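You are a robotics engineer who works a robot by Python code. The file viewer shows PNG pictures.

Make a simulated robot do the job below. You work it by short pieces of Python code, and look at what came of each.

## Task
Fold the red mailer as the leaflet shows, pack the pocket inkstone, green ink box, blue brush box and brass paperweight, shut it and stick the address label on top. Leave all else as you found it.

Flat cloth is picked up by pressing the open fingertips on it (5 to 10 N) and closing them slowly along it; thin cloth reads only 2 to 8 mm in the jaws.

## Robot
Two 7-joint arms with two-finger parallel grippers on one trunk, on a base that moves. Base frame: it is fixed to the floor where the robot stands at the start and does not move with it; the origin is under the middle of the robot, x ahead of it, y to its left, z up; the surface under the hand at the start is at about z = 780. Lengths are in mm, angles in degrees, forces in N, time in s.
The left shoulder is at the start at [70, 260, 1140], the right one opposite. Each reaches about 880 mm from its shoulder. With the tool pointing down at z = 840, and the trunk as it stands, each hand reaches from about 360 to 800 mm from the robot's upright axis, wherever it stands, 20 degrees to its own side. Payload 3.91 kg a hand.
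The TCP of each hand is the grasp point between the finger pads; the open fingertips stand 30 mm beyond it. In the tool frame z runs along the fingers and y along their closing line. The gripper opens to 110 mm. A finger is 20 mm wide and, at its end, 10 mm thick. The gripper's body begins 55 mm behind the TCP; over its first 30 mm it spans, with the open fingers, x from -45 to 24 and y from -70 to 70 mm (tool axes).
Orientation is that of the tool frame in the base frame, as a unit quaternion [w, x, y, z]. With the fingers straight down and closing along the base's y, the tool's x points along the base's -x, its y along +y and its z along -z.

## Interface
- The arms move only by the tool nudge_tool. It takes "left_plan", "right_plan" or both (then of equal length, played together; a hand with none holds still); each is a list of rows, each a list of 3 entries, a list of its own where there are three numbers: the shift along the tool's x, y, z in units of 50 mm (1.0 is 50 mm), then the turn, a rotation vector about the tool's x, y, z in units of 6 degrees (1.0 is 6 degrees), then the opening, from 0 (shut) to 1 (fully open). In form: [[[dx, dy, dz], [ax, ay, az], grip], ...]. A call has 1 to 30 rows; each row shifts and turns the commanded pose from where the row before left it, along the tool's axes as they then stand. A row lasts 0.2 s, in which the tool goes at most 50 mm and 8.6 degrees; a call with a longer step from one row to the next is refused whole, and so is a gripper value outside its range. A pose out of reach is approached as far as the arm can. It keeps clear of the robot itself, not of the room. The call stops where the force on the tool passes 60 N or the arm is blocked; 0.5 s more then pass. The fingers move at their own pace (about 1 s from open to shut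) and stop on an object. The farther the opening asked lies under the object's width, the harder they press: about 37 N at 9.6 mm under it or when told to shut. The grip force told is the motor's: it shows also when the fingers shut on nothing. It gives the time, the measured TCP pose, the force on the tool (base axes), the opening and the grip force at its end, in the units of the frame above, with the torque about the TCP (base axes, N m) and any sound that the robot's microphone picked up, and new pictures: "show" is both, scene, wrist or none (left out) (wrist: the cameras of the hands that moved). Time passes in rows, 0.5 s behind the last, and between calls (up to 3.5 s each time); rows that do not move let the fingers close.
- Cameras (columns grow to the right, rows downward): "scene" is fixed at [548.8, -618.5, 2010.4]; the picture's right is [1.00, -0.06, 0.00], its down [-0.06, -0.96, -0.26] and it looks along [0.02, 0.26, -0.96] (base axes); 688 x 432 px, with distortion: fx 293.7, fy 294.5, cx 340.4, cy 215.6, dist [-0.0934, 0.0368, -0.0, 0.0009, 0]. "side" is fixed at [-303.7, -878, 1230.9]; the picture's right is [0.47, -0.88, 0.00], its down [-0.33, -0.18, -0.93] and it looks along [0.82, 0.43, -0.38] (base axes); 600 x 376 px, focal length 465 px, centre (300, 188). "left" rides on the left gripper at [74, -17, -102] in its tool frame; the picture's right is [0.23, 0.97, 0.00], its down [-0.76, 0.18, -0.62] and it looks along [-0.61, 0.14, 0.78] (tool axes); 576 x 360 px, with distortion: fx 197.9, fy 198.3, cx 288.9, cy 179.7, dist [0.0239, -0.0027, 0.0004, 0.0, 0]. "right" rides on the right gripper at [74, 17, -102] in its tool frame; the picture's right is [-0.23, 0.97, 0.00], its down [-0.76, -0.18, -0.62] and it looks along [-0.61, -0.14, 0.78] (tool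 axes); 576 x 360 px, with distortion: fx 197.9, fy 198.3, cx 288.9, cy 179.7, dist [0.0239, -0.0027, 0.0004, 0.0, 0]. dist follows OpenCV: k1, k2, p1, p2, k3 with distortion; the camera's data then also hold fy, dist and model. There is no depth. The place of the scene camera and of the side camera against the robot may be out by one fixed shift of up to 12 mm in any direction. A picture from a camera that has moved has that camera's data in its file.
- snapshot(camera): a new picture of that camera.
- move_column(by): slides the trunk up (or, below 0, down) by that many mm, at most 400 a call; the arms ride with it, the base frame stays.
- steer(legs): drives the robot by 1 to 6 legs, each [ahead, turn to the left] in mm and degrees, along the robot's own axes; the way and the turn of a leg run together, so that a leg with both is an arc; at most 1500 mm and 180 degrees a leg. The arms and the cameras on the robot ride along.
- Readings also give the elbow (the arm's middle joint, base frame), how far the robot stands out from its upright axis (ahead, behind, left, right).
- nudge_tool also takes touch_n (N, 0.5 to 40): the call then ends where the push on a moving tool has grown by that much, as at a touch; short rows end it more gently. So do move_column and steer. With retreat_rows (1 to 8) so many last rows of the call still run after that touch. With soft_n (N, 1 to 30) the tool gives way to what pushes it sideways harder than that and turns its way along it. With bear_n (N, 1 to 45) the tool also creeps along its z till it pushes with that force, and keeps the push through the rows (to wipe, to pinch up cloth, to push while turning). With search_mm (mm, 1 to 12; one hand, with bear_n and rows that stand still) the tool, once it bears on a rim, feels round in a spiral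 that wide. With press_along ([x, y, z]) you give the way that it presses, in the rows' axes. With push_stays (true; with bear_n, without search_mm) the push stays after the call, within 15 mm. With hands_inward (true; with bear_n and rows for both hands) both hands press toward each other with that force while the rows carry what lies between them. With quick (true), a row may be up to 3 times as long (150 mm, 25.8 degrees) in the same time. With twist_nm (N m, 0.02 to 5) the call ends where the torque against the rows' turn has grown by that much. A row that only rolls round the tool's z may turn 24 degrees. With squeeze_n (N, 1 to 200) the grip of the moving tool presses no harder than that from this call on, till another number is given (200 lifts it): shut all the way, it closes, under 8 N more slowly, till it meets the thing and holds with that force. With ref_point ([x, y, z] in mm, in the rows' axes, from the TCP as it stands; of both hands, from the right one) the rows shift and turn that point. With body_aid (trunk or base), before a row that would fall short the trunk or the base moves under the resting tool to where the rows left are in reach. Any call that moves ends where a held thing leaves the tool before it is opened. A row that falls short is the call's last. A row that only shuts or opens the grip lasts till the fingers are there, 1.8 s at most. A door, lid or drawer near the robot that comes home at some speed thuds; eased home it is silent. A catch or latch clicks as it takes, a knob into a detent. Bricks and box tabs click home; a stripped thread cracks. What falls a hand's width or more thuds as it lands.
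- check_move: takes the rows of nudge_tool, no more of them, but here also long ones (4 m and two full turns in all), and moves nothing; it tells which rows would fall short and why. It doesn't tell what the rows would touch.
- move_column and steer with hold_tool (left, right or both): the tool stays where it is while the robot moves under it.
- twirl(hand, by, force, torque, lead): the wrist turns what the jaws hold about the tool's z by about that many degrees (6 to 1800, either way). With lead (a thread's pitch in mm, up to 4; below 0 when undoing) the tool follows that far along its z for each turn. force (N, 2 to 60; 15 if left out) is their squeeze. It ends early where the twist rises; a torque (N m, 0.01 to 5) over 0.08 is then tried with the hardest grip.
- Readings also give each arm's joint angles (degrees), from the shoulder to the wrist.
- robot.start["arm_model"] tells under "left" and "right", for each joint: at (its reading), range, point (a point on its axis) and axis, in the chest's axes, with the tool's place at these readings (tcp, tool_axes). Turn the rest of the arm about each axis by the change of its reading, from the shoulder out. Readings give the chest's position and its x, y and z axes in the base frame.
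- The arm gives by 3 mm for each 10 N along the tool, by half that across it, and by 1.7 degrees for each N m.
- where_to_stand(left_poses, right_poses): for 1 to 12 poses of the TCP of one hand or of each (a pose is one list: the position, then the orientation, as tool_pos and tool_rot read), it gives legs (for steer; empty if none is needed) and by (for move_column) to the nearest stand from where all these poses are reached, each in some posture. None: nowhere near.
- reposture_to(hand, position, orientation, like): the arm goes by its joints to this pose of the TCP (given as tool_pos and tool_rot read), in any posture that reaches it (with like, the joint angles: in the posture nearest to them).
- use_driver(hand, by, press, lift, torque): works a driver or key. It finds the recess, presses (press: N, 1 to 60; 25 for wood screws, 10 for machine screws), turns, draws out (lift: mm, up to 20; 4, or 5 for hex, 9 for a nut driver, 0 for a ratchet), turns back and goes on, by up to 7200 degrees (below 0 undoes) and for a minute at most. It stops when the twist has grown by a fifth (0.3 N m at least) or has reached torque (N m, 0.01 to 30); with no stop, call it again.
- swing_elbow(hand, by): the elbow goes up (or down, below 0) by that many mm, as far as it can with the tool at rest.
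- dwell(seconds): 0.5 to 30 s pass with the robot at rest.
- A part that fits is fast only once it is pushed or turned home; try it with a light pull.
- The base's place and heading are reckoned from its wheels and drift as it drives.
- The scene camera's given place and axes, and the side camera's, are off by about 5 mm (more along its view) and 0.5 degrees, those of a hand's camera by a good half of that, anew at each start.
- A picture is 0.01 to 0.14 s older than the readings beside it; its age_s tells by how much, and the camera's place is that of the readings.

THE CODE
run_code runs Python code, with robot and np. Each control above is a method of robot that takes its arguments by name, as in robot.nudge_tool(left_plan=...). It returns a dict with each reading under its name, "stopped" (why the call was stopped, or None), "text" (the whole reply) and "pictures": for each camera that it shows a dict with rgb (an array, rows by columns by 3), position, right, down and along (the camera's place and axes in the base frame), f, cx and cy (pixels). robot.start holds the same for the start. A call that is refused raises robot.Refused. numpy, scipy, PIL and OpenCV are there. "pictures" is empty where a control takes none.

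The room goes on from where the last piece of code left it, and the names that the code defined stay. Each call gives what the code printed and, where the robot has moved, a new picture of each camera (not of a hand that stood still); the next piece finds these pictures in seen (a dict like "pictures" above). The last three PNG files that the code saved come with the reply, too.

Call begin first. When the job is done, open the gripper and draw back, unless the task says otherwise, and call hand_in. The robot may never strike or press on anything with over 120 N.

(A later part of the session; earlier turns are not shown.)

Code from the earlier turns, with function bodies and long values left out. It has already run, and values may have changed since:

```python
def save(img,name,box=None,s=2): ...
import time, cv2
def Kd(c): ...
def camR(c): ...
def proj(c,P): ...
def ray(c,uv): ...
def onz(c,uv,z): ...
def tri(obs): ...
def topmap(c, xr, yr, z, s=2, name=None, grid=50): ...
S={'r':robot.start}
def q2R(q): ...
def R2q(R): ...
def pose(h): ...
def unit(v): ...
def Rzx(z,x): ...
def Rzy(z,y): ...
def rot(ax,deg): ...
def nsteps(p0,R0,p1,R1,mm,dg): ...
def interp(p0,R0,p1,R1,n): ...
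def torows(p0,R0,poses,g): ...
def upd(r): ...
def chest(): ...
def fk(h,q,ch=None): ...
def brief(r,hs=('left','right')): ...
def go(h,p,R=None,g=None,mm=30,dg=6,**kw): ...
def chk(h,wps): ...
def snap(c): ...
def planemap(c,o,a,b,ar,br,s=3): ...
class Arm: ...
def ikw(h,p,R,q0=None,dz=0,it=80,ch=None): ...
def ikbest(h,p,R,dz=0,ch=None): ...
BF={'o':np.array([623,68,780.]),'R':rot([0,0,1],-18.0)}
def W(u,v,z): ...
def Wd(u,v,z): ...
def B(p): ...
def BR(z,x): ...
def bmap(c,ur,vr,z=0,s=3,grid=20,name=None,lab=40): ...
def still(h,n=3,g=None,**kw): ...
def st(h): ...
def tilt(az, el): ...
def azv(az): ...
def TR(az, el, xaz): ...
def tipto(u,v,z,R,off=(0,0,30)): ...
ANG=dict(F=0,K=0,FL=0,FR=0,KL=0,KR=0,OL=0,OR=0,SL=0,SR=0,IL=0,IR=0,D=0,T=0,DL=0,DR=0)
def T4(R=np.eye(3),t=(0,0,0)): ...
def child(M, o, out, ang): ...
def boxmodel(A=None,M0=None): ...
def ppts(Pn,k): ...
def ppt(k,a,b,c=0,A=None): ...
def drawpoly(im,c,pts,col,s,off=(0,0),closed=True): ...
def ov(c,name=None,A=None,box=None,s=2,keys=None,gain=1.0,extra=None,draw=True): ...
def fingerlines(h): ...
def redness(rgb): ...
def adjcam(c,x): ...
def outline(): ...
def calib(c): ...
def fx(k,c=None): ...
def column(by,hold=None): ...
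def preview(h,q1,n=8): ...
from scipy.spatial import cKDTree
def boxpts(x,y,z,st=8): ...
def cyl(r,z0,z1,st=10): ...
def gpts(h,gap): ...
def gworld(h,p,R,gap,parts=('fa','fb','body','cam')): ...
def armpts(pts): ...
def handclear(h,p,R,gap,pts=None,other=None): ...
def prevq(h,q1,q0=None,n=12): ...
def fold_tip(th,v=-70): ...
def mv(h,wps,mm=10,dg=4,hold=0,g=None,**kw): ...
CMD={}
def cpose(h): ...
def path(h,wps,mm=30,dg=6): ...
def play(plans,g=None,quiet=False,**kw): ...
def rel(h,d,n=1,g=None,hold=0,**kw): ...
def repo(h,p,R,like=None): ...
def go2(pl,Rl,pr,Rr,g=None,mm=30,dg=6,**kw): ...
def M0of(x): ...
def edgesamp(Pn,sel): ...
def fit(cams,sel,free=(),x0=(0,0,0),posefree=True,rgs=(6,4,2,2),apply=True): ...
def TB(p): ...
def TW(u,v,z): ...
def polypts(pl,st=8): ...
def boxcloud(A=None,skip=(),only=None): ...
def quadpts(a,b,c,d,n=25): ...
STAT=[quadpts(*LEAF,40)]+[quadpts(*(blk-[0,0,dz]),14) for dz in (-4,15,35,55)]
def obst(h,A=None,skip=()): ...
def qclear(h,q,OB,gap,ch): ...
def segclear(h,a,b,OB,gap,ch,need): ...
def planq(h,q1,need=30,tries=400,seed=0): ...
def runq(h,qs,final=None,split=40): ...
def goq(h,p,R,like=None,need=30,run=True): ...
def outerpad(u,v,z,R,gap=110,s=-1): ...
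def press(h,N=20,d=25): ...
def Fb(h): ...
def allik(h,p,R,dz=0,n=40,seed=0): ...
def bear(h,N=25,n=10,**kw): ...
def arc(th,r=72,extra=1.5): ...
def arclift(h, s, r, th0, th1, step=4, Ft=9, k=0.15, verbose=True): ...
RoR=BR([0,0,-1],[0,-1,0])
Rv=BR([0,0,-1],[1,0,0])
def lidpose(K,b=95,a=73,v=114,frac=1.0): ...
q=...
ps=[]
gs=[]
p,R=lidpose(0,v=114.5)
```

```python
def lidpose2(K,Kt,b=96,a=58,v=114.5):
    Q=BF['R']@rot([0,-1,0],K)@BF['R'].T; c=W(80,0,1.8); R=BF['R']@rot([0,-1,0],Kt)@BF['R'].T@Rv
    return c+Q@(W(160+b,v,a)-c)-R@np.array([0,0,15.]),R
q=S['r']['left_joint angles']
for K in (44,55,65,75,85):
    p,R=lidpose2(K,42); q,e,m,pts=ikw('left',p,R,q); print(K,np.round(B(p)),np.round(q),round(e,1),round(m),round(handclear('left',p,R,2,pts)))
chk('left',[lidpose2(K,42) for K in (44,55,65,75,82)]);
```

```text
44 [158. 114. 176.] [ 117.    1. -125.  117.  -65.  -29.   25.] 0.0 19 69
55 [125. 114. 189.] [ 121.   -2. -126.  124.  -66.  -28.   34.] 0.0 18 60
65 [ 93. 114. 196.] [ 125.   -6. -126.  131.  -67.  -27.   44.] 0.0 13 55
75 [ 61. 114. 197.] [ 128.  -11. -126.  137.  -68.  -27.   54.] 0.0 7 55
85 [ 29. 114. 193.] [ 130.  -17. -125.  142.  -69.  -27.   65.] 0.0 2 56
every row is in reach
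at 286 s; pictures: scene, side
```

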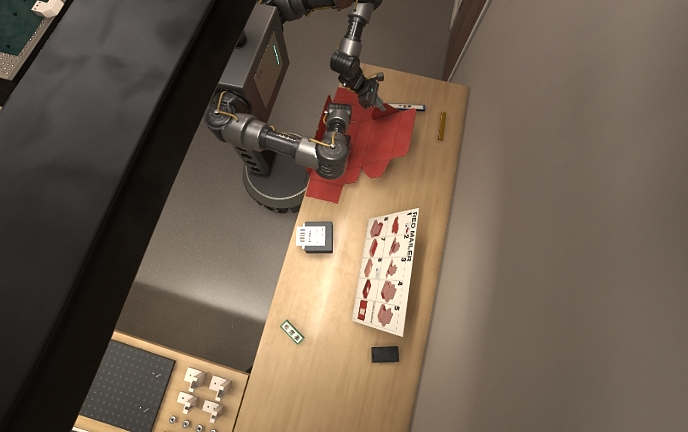

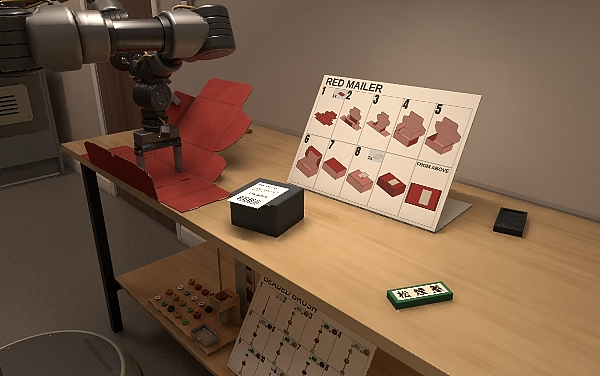

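```python
still('left',3,0.0,squeeze_n=8); print(S['r']['left_gripper_force'])
for K in (52,60,68,76,82):
    mv('left',[lidpose2(K,44)],mm=8,dg=2.5,hold=3)
    if np.linalg.norm(Fb('left'))>15: break
cd=fx('side'); ANG.update(K=K,DL=90)
fit([cd],{'T':[0,3,6],'DR':[2,3,4,5],'KR':[2,3]},free=('K','D'),posefree=False)
ov(cd,'a.png',box=(60,20,330,240),s=4);
```

```text
7.8
l tip [155.  114.1 165.5] err [ 0.5 -0.4  1.2] 0.1 F [-0.7  0.3 -6.1] Fo [-1.4 -2.7 24.7] gap 2.8 
l tip [131.7 114.8 172.1] err [2.  0.3 0.6] 0.2 F [ 1.6  1.5 -3.3] Fo [-1.6 -1.9 24.1] gap 2.8 
l tip [106.  116.  176.4] err [1.7 1.4 1.2] 0.3 F [ 2.   1.4 -3.3] Fo [-1.1 -3.4 24.4] gap 2.8 
l tip [ 78.5 115.4 176.1] err [0.  0.8 0.7] 0.3 F [ 2.6  0.6 -2.7] Fo [-1.  -2.5 25. ] gap 2.8 
l tip [ 61.3 115.5 173. ] err [ 2.   0.9 -0.2] 0.1 F [ 2.2 -0.  -2.4] Fo [-1.5 -1.8 23.6] gap 2.8 
fit [-0.  0. -0.] {'K': 78.5, 'D': 4.7} n [23] of 43 med 0.25
at 294 s; pictures: scene, left, side, a.png
```

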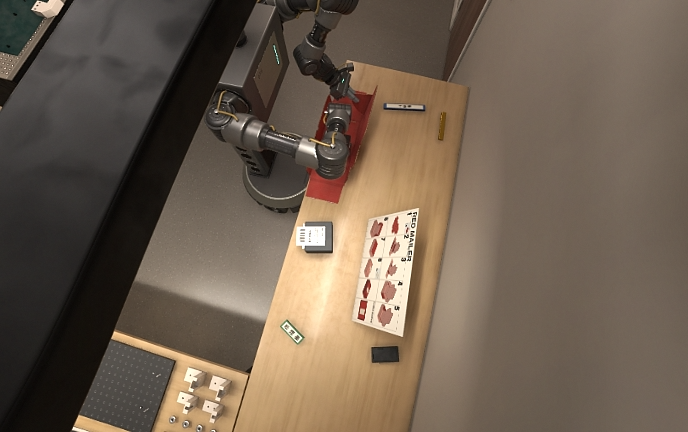

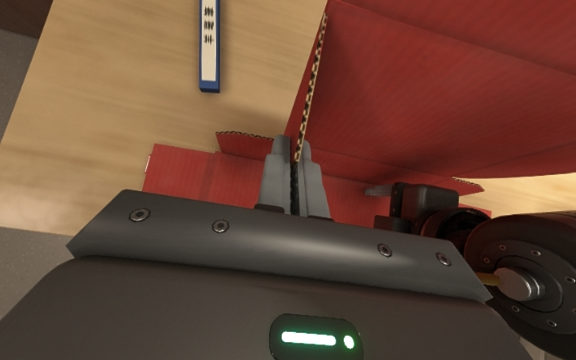

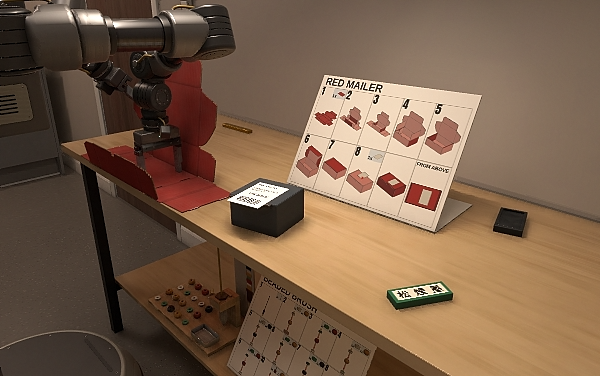

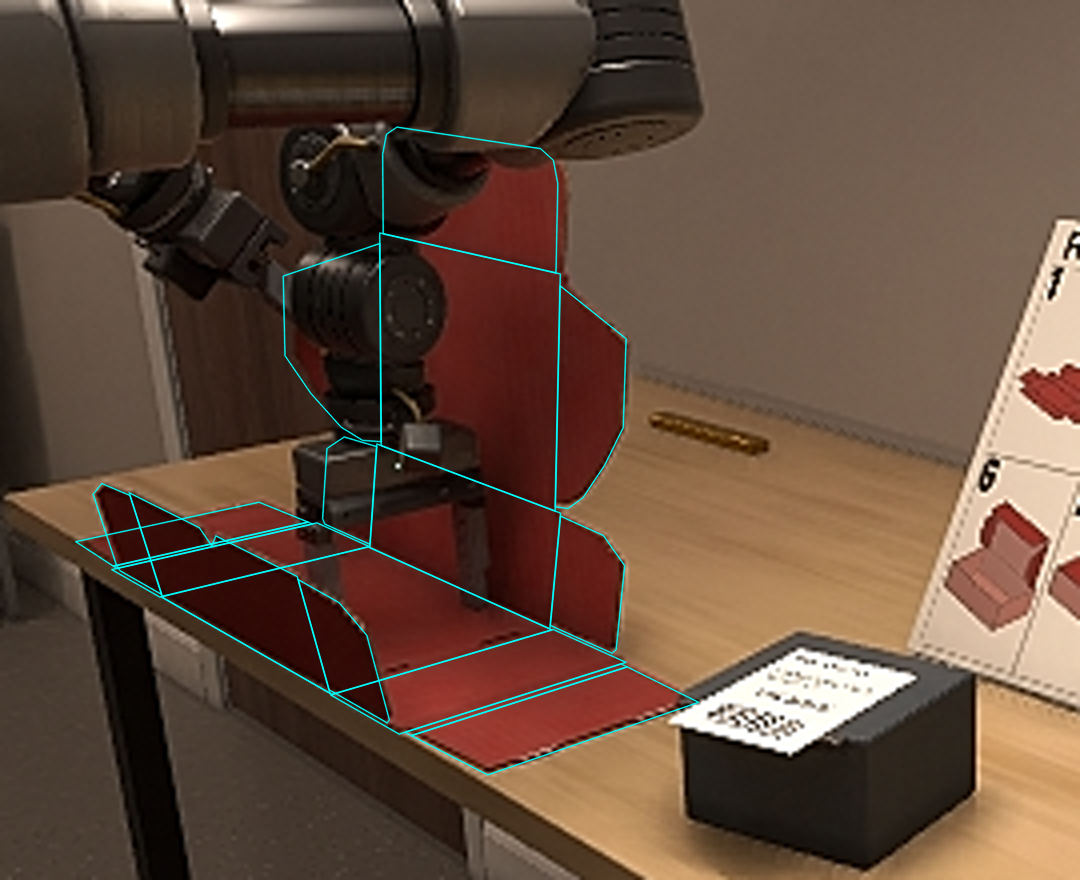

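```python
for K in (72,62,53):
    mv('left',[lidpose2(K,44)],mm=8,dg=2.5,hold=2)
still('left',6,0.9,squeeze_n=200)
p,R=cpose('left')
mv('left',[(p-R[:,2]*45+Wd(0,15,0),R),(p-R[:,2]*45+Wd(0,110,0),R)],mm=15,hold=2)
cd=fx('side'); cs=fx('scene'); cl=snap('left'); ANG.update(K=50,D=0,DL=58)
fit([cd,cs],{'T':[0,3,6],'DR':[2,3,4,5],'KR':[2,3],'IR':[0,1,2],'IL':[0,1,2]},free=('K','D','T'))
ov(cd,'a.png',box=(60,20,330,240),s=4); ov(cl,'b.png'); ov(cs,'c.png',box=(280,50,460,230),s=5);
```

```text
l tip [ 92.1 115.1 176.3] err [0.8 0.6 0.6] 0.4 F [ 0.5  2.2 -3.4] Fo [ 0.1 -1.9 23.9] gap 2.9 
l tip [125.7 114.2 172.8] err [ 2.4 -0.2  0. ] 0.2 F [ 0.  -0.4 -1.3] Fo [ 0.3 -2.3 23.7] gap 2.8 
l tip [153.  115.5 168.8] err [1.5 1.1 3.3] 0.3 F [-1.3  0.6 -0.9] Fo [ 0.5 -3.2 23.4] gap 2.9 
l tip [122.7 223.5 197.9] err [ 2.4 -0.9  0.1] 0.3 F [-0.4 -0.2 -0.5] Fo [ 0.2 -1.5 23.9] gap 98.9 
fit [0.6 0.4 0.1] {'K': 41.1, 'D': 0.5, 'T': -1.7} n [80, 89] of 91 med 0.2
at 303 s; pictures: scene, left, side, a.png, b.png, c.png
```

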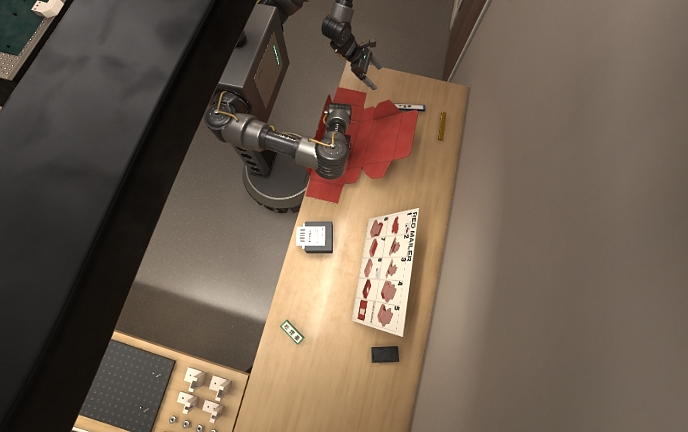

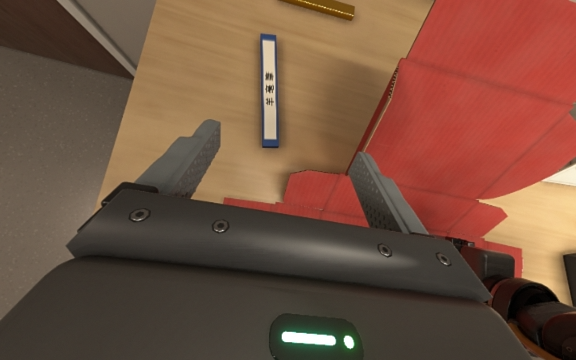

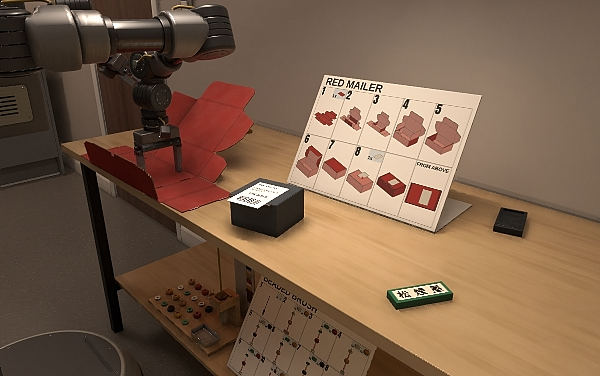

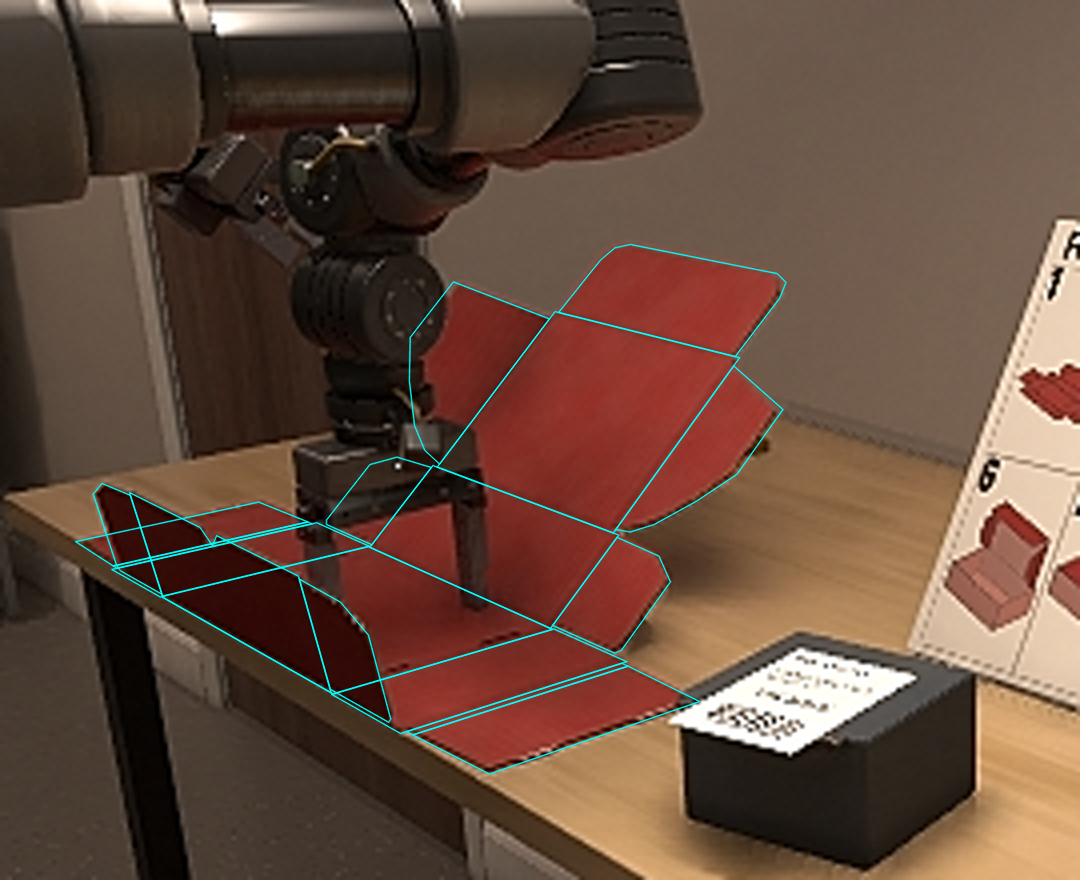

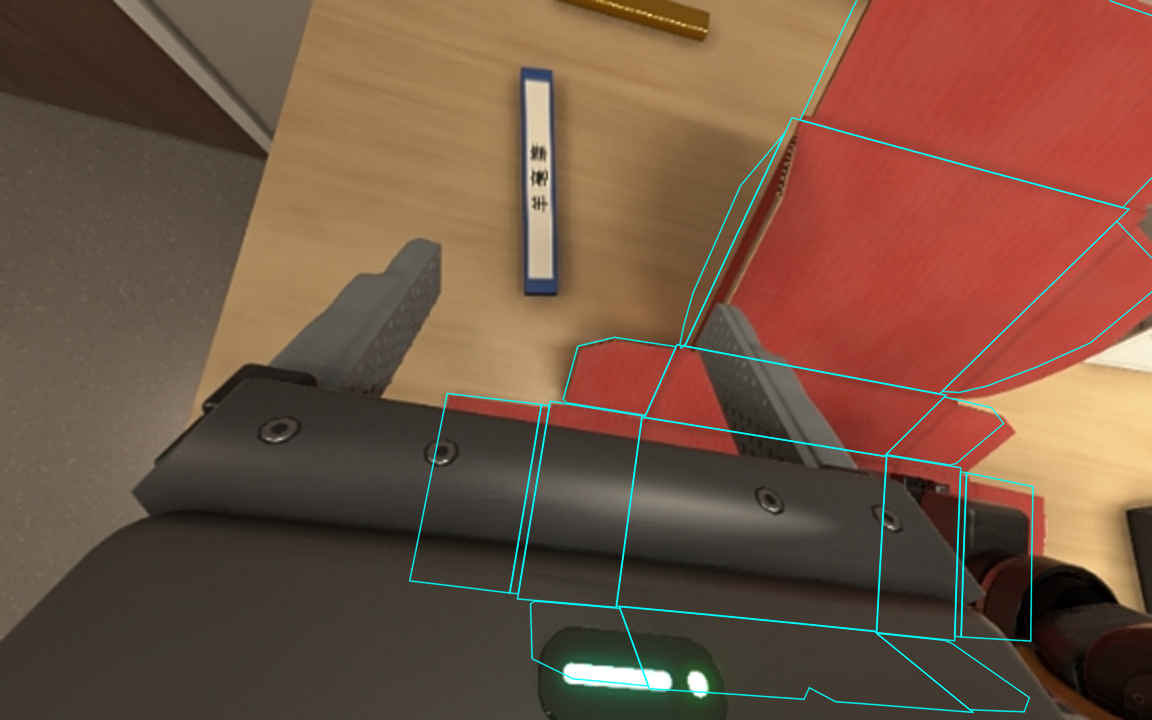

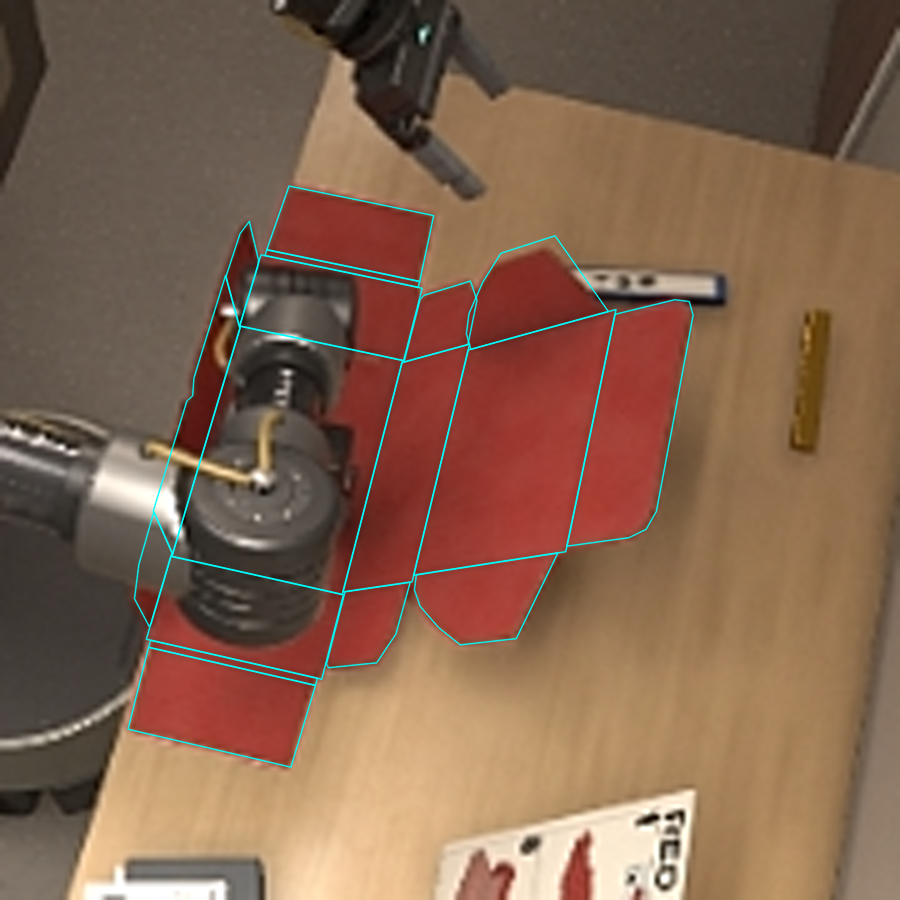

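```python
ANG.update(DL=66,T=0,D=0)
def place(h,R,gap,pt,n,parts=('fa','fb')):
    # TCP so that the fingertip nearest the plane (point pt, normal n toward the hand) just touches it at pt
    g=gap/2; C=np.array([(x,s*y,30) for x in(-10,10) for y in (g,g+10) for s in ([1] if parts==('fa',) else [-1] if parts==('fb',) else [1,-1])],float)@R.T
    d=C@n; w=np.exp(-(d-d.min())/1.0); c=(C*w[:,None]).sum(0)/w.sum(); c=c+n*(d.min()-c@n)
    return pt-c
def restpts(h,p,R,gap,zmax=8):
    G=np.vstack(list(gpts(h,gap).values())); return G[G[:,2]<zmax]@R.T+p
def kpose(K,r,v,al,be,ro):
    a=np.radians(K); er=Wd(np.cos(a),0,np.sin(a)); en=Wd(np.sin(a),0,-np.cos(a)); ev=Wd(0,1,0)
    al,be=np.radians(al),np.radians(be); zt=-(np.cos(al)*(np.cos(be)*ev+np.sin(be)*er)+np.sin(al)*en)
    R=Rzx(zt,-en)@rot([0,0,1],ro)
    return place('left',R,0,W(80,v,1.4)+er*r+en*1.4,en),R
def evalpose(h,p,R,gap,A,q0,zmax=8,skip=()):
    q,e,m,pts=ikw(h,p,R,q0,it=50); tree=cKDTree(boxcloud(A,skip)); G=restpts(h,p,R,gap,zmax); c,rr=armpts(pts)
    cl=min(tree.query(G)[0].min(),(tree.query(c)[0]-rr).min()); zt=min(B(restpts(h,p,R,gap,-50))[:,2].min(),(B(c)[:,2]-rr).min())
    return q,e,m,cl,zt,pts
t0=time.time()
for al,be,ro in [(15,35,0),(20,35,0),(20,50,0),(20,35,180),(20,50,180),(25,45,90),(25,45,-90)]:
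    p,R=kpose(45,90,90,al,be,ro); m,q,_=ikbest('left',p,R); out=[]
    for K,r in [(45,90),(70,80),(100,68),(135,68)]:
        p,R=kpose(K,r,90,al,be,ro); q,e,m,cl,zt,pts=evalpose('left',p,R,0,{'K':K},q); out.append((K,round(e),round(m),round(cl),round(zt)))
    print(al,be,ro,out,np.round(q))
print(time.time()-t0)
```

```text
15 35 0 [(45, 0, 24, 8, 19), (70, 0, 6, 8, 49), (100, 134, 0, 8, 68), (135, 243, 0, 8, 55)] [ 100.   28. -147.  124.   23.  -13. -172.]
20 35 0 [(45, 0, 14, 10, 13), (70, 0, 6, 10, 44), (100, 130, 0, 10, 68), (135, 234, 0, 10, 60)] [ 104.   25. -147.  122.   19.   -8. -172.]
20 50 0 [(45, 10, 8, 10, 30), (70, 0, 3, 10, 67), (100, 89, 0, 10, 91), (135, 137, 0, 10, 79)] [  97.   30. -129.  129.  -15.  -30. -172.]
20 35 180 [(45, 0, 16, 10, -21), (70, 0, 35, 10, 44), (100, 0, 46, 10, 68), (135, 0, 21, 10, 60)] [ 69.  45. -93. 123. -29. -13. -61.]
20 50 180 [(45, 8, 4, 10, -6), (70, 0, 29, 10, 65), (100, 0, 41, 10, 91), (135, 0, 15, 10, 79)] [  78.   37. -100.  129.  -39.  -31.  -39.]
25 45 90 [(45, 20, 6, 7, 4), (70, 0, 26, 7, 57), (100, 0, 42, 8, 89), (135, 0, 19, 8, 80)] [ 78.  39. -98. 125. -39. -19.  46.]
25 45 -90 [(45, 20, 6, 7, 4), (70, 0, 25, 7, 57), (100, 0, 41, 8, 93), (135, 0, 19, 8, 80)] [  79.   38. -100.  125.  -38.  -19. -134.]
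1.6800825595855713
at 303 s; pictures: none, as the robot has not moved
```

```python
def kp(K):
    f=lambda xs,ys: float(np.interp(K,xs,ys))
    return kpose(K,f([41,70,95],[110,85,68]),f([41,70,100],[98,92,80]),f([41,70,100,140],[4,14,20,20]),f([41,100,140],[32,35,25]),180)
p,R=kp(41); pre=(p-R[:,2]*70+Wd(8,0,-8),R)
m,q,_=ikbest('left',*pre); qpre=q; print(m,np.round(q),np.round(B(pre[0])))
for K in (41,50,60,75,90,105,120,138):
    p,R=kp(K); q,e,m,cl,zt,pts=evalpose('left',p,R,0,{'K':K},q); print(K,np.round(B(p)),np.round(q),round(e),round(m),round(cl),round(zt),np.round(B(pts[3])))
RoR=BR([0,0,-1],[0,-1,0]); Rh=TR(90,12,-90)
ph=tipto(5,-245,2.8,RoR)
for K in (100,120,138):
    print(K,np.round(evalpose('right',ph,RoR,110,{'K':K},S['r']['right_joint angles'],skip=('IR','OR','SR'))[1:5],0))
```

```text
23.046343980592198 [  77.   18. -119.   35.   -1.   92.   22.] [223. 182.  86.]
41 [184. 123.  74.] [  78.   20. -114.   52.  -17.   76.   10.] 0 33 3 10 [ 34. 399. 294.]
50 [167. 120.  82.] [  79.   23. -109.   60.  -28.   69.   -4.] 0 38 4 26 [ 31. 417. 304.]
60 [149. 117.  87.] [  79.   26. -106.   68.  -33.   61.  -14.] 0 41 6 43 [ 26. 435. 310.]
75 [123. 112.  90.] [  80.   30. -102.   80.  -36.   49.  -24.] 0 45 8 55 [ 17. 459. 315.]
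90 [100. 105.  87.] [  79.   33. -100.   91.  -37.   35.  -32.] 0 47 9 62 [  7. 479. 315.]
105 [ 79. 101.  86.] [ 77.  37. -97. 102. -36.  21. -40.] 0 42 10 67 [ -7. 500. 308.]
120 [ 58. 101.  82.] [ 71.  41. -93. 111. -32.   8. -52.] 0 33 10 59 [-31. 525. 284.]
138 [ 36. 102.  70.] [ 62.  45. -89. 119. -26.  -3. -73.] 0 25 10 47 [-63. 546. 249.]
100 [ 0. 19. 22. 88.]
120 [ 0. 19. 10. 88.]
138 [ 0. 19. 18. 88.]
at 303 s; pictures: none, as the robot has not moved
```

```python
bb=onz(cl if isinstance(cl,dict) else seen['left'],[(260.5,34.5),(275,34.5),(279,146),(262,146)],780+19); print(np.round(TB(bb)),np.round(B(bb)))
BRUSH=np.vstack([quadpts(*(bb-[0,0,dz]),24)[::2] for dz in (0,10)]); STAT.append(BRUSH); tb=cKDTree(BRUSH)
def kp(K):
    f=lambda xs,ys: float(np.interp(K,xs,ys))
    return kpose(K,f([41,70,95],[140,100,68]),f([41,70,100],[98,92,80]),f([41,70,100,140],[4,14,20,20]),f([41,100,140],[34,35,25]),180)
p,R=kp(41); pre=(p+Wd(6,60,-6),R); pre0=(p+Wd(0,75,40),R)
q=qpre
for nm,(p,R),K in [('pre0',pre0,41),('pre',pre,41)]+[(K,kp(K),K) for K in (41,50,60,75)]:
    q,e,m,c_,zt,pts=evalpose('left',p,R,0,{'K':K},q); print(nm,np.round(B(p)),np.round(q),round(e),round(m),round(c_),round(zt),round(tb.query(gworld('left',p,R,0))[0].min()))
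CMD.pop('right',None); rel('right',(0,0,28),n=3); CMD.pop('right',None)
mv('right',[(W(0,-120,60),RoR),(W(0,-255,60),RoR),(W(0,-255,37),RoR)],mm=20,g=1.0)
bear('right',35)
```

```text
[[306. 283.  19.]
 [314. 259.  19.]
 [120. 217.  19.]
 [114. 245.  19.]] [[359. 282.  19.]
 [366. 258.  19.]
 [172. 219.  19.]
 [166. 247.  19.]]
pre0 [207. 197. 134.] [  85.   25. -120.   50.  -10.   87.   17.] 0 27 52 72 56
pre [213. 182.  88.] [  79.   19. -121.   40.   -4.   90.   19.] 0 25 54 26 8
41 [207. 122.  94.] [  80.   16. -117.   44.  -12.   83.   16.] 0 30 3 32 24
50 [184. 120. 102.] [  82.   20. -113.   57.  -25.   73.   -0.] 0 34 4 48 41
60 [159. 117. 105.] [  82.   25. -107.   67.  -33.   64.  -12.] 0 40 6 62 56
75 [126. 112. 101.] [  81.   30. -103.   80.  -36.   50.  -22.] 0 44 8 68 61
r tip [   1.6 -254.5    6.8] err [ 1.5  0.7 -0.2] 0.4 F [-0.1  0.5 -0.6] Fo [ 0.6 -0.6 -0.5] gap 110.2 
right B [   2.2 -254.9   32.5] z [ 0.004 -0.005 -1.   ] x [ 0.003 -1.     0.005] F [ 0.5 -4.6 34.2] gap 110.1
at 310 s; pictures: scene, right, side
```

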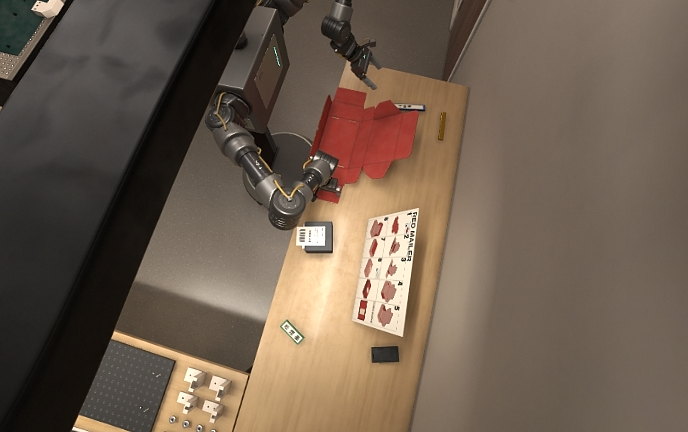

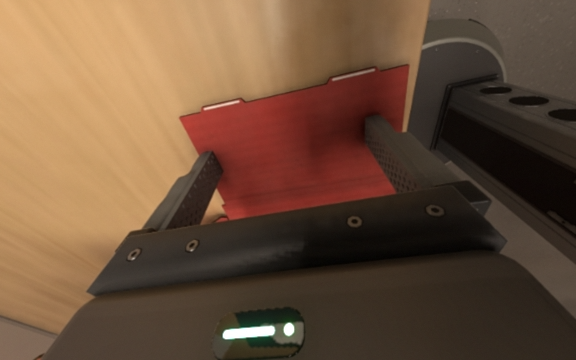

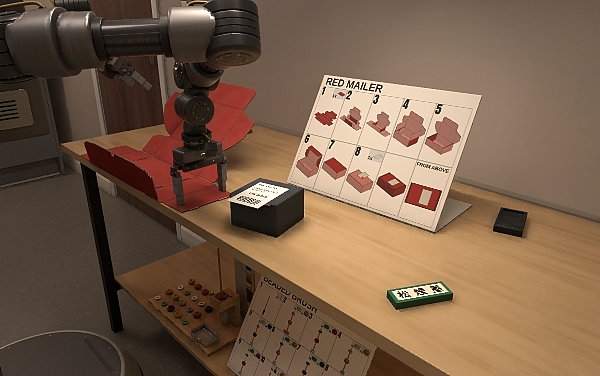

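```python
p,R=kp(41); pre=(p+Wd(12,45,3),R); pre0=(p+Wd(0,90,60),R); pin=(p+Wd(10,0,2),R)
still('left',5,0.0)
goq('left',*pre0,like=[85,25,-120,50,-10,87,17],need=30)
mv('left',[pre,pin],mm=10,hold=2,touch_n=4); st('right')
ov(fx('scene'),'a.png',box=(280,40,460,230),s=5,extra=fingerlines('left'));
```

```text
goal q [  88.   27. -120.   53.  -14.   88.   15.] err 0.0 margin 27
via [ 106.   47. -122.  106.  -25.   31.    3.] clear 85 33 44
left repo None [ 86.7 203.7 146. ] [115.2, 31.8, -122.4, 123.3, -48.9, -2.1, 16.7]
left repo None [117.5 216.3 165.4] [104.0, 47.7, -118.9, 105.8, -28.0, 30.5, 1.2]
left repo None [175.5 208.7 158.8] [96.1, 37.1, -117.9, 78.9, -24.5, 59.1, 5.9]
left repo None [207.5 211.6 153.4] [88.5, 26.2, -119.9, 52.0, -17.6, 88.4, 12.2]
l tip [203.3  97.4  88.4] err [0.3 0.  1.9] 0.4 F [0.2 0.4 0.3] Fo [ 0.8 -4.6 33.4] gap 0.0 
right B [   2.2 -254.8   32.5] z [ 0.002 -0.007 -1.   ] x [ 0.007 -1.     0.007] F [ 0.8 -4.6 33.4] gap 110.1
at 323 s; pictures: scene, left, side, a.png
```

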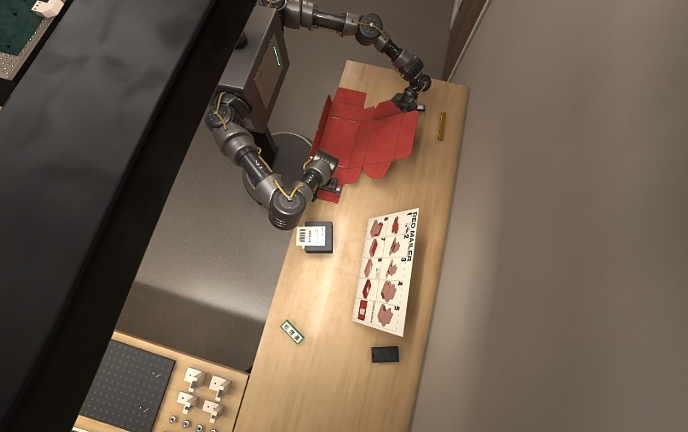

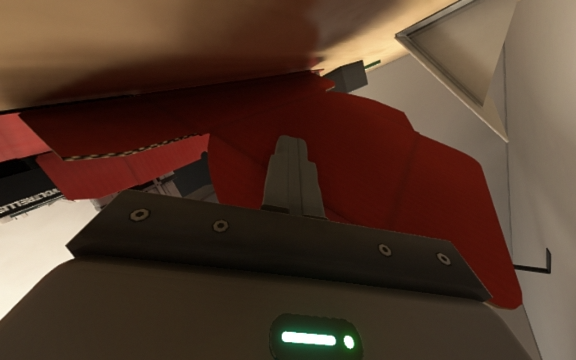

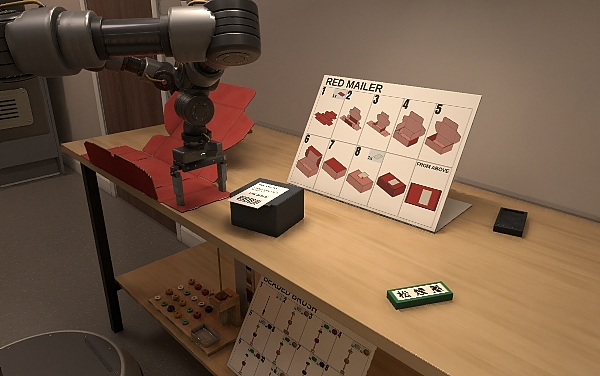

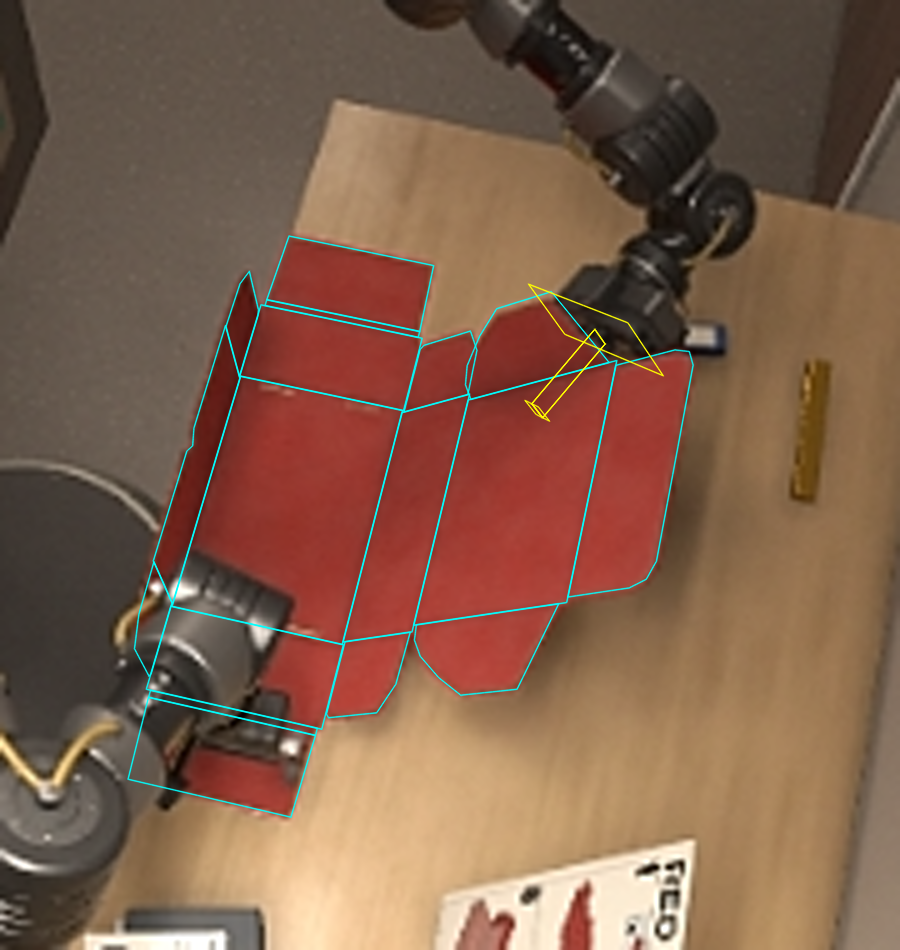

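```python
Ks=41
for K in (55,70,85,97,110):
    mv('left',[kp(k) for k in np.linspace(Ks,K,4)],mm=6,dg=3,hold=3); Ks=K
    if np.linalg.norm(Fb('left'))>12: break
ANG['K']=K
cs=fx('scene'); cd=fx('side')
ov(cs,'a.png',box=(270,40,450,230),s=5,extra=fingerlines('left')); ov(cd,'b.png',box=(30,20,330,240),s=4);
```

```text
l tip [156.9  94.9  93.8] err [-1.3  1.2  0.7] 0.5 F [ 0.1  0.9 -1.7] Fo [ 0.4 -3.6 33.6] gap 0.0 
l tip [124.3  91.6  90.9] err [-0.1  1.6  0.7] 0.5 F [2.1 1.  0.1] Fo [ 1.  -4.7 33.4] gap 0.0 
l tip [97.2 84.  79.5] err [-0.9  0.5  0.2] 0.6 F [ 1.8 -0.6  0.3] Fo [ 0.1 -4.6 33.7] gap 0.0 
l tip [82.8 78.3 71.3] err [-0.1 -0.   2.9] 0.4 F [1.9 0.6 0.7] Fo [-1.8 -5.1 36.6] gap 0.0 
l tip [67.4 78.4 68.9] err [-0.3  1.4  1.6] 0.4 F [3.2 0.1 1.2] Fo [-1.5 -5.4 34.8] gap 0.0
at 335 s; pictures: scene, left, side, a.png, b.png
```

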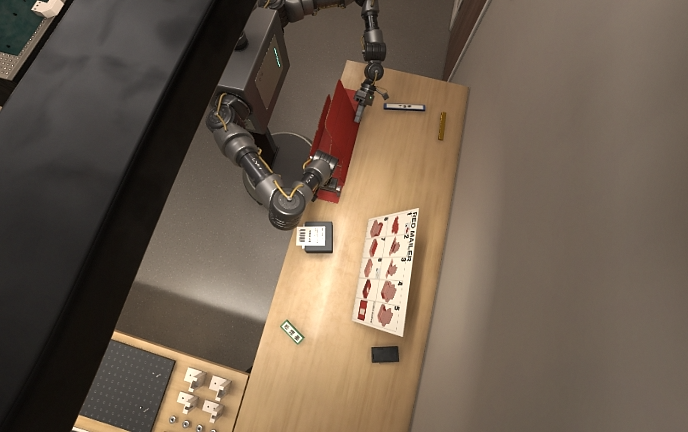

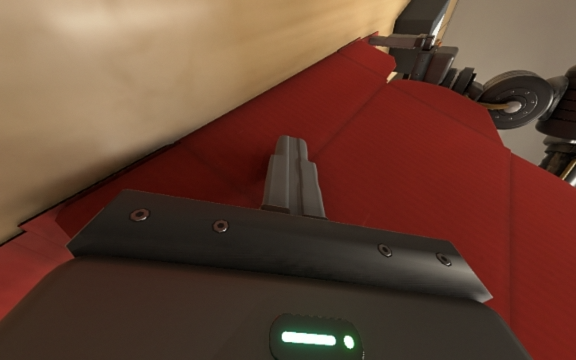

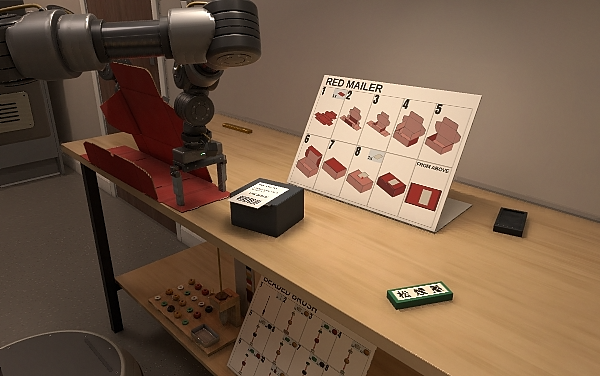

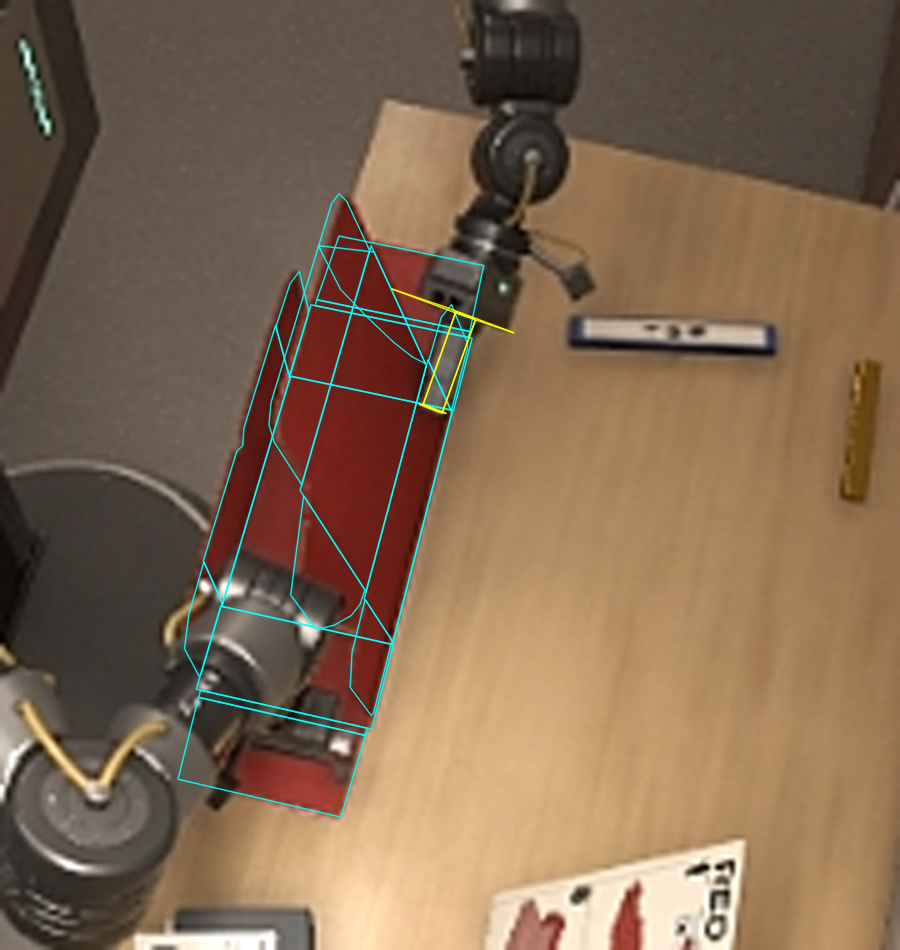

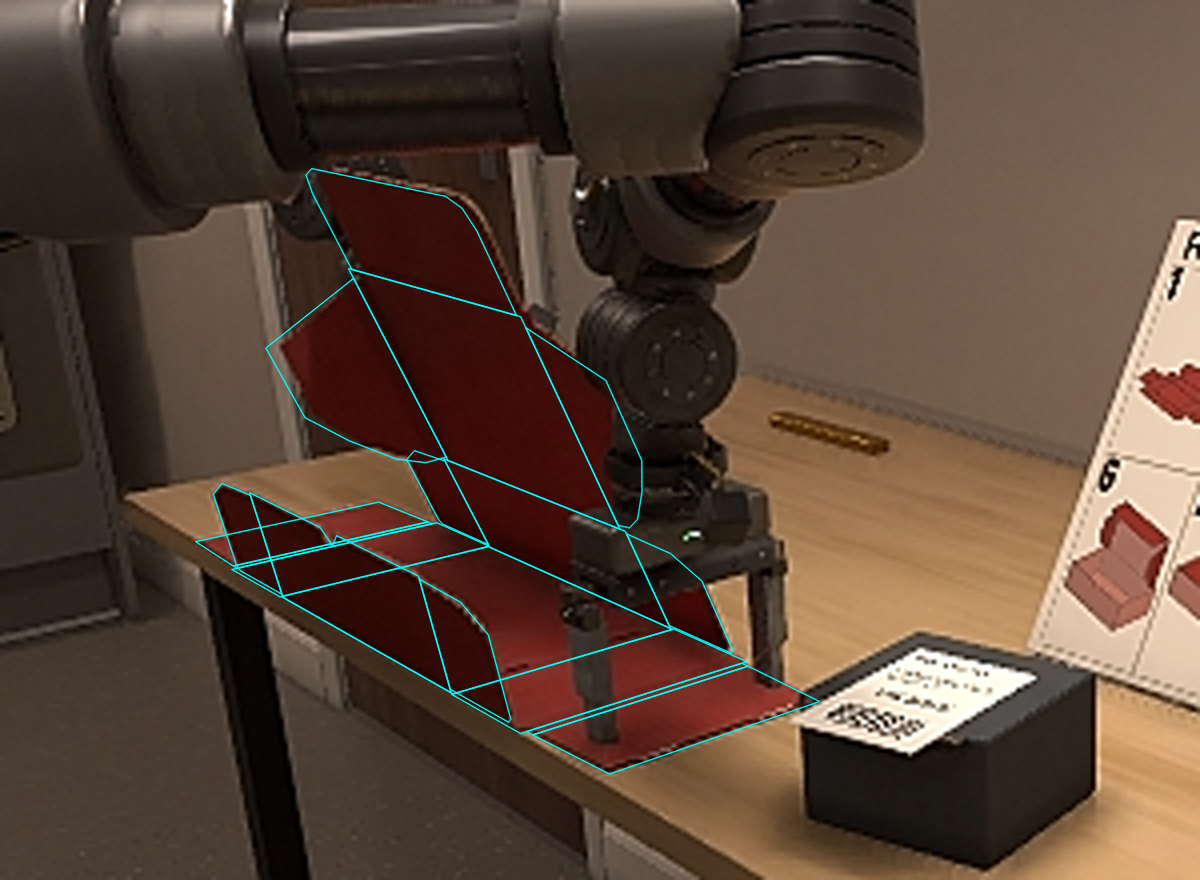

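```python
for K in (120,130):
    mv('left',[kp(k) for k in np.linspace(Ks,K,3)],mm=6,dg=3,hold=3); Ks=K
    if np.linalg.norm(Fb('left'))>12: break
cd=fx('side'); ANG['K']=K-2
fit([cd],{'T':[0,3,6],'DL':[3,4,5]},free=('K',),posefree=False)
ov(cd,'a.png',box=(30,20,330,240),s=4)
mv('left',[kp(k) for k in np.linspace(Ks,76,8)],mm=8,dg=3,hold=6); Ks=76
upd(robot.dwell(seconds=3))
cd=fx('side'); cs=fx('scene'); ANG['K']=88
fit([cd],{'T':[0,3,6],'DL':[3,4,5],'F':[1,4],'FL':[3,4]},free=('K','F','DL'),posefree=False)
ov(cd,'b.png',box=(30,20,330,240),s=4); ov(cs,'c.png',box=(270,40,450,230),s=5);
```

```text
l tip [56.5 77.  66.1] err [ 0.  -0.1  1.9] 0.4 F [ 2.4 -0.5  1.5] Fo [-1.9 -4.9 34. ] gap 0.0 
l tip [45.5 78.2 60.5] err [-0.3  1.3  1.2] 0.6 F [2.5 0.9 1.7] Fo [-2.4 -5.  34.1] gap 0.0 
fit [ 0. -0. -0.] {'K': 128.7} n [34] of 35 med 0.32
l tip [112.5  90.   87.8] err [-0.4  2.6  1. ] 0.5 F [-0.3  0.2  0.3] Fo [-2.4 -5.  34. ] gap 0.0 
fit [ 0. -0.  0.] {'K': 92.5, 'F': 81.3, 'DL': 84.8} n [49] of 59 med 0.11
at 347 s; pictures: scene, left, side, a.png, b.png, c.png
```

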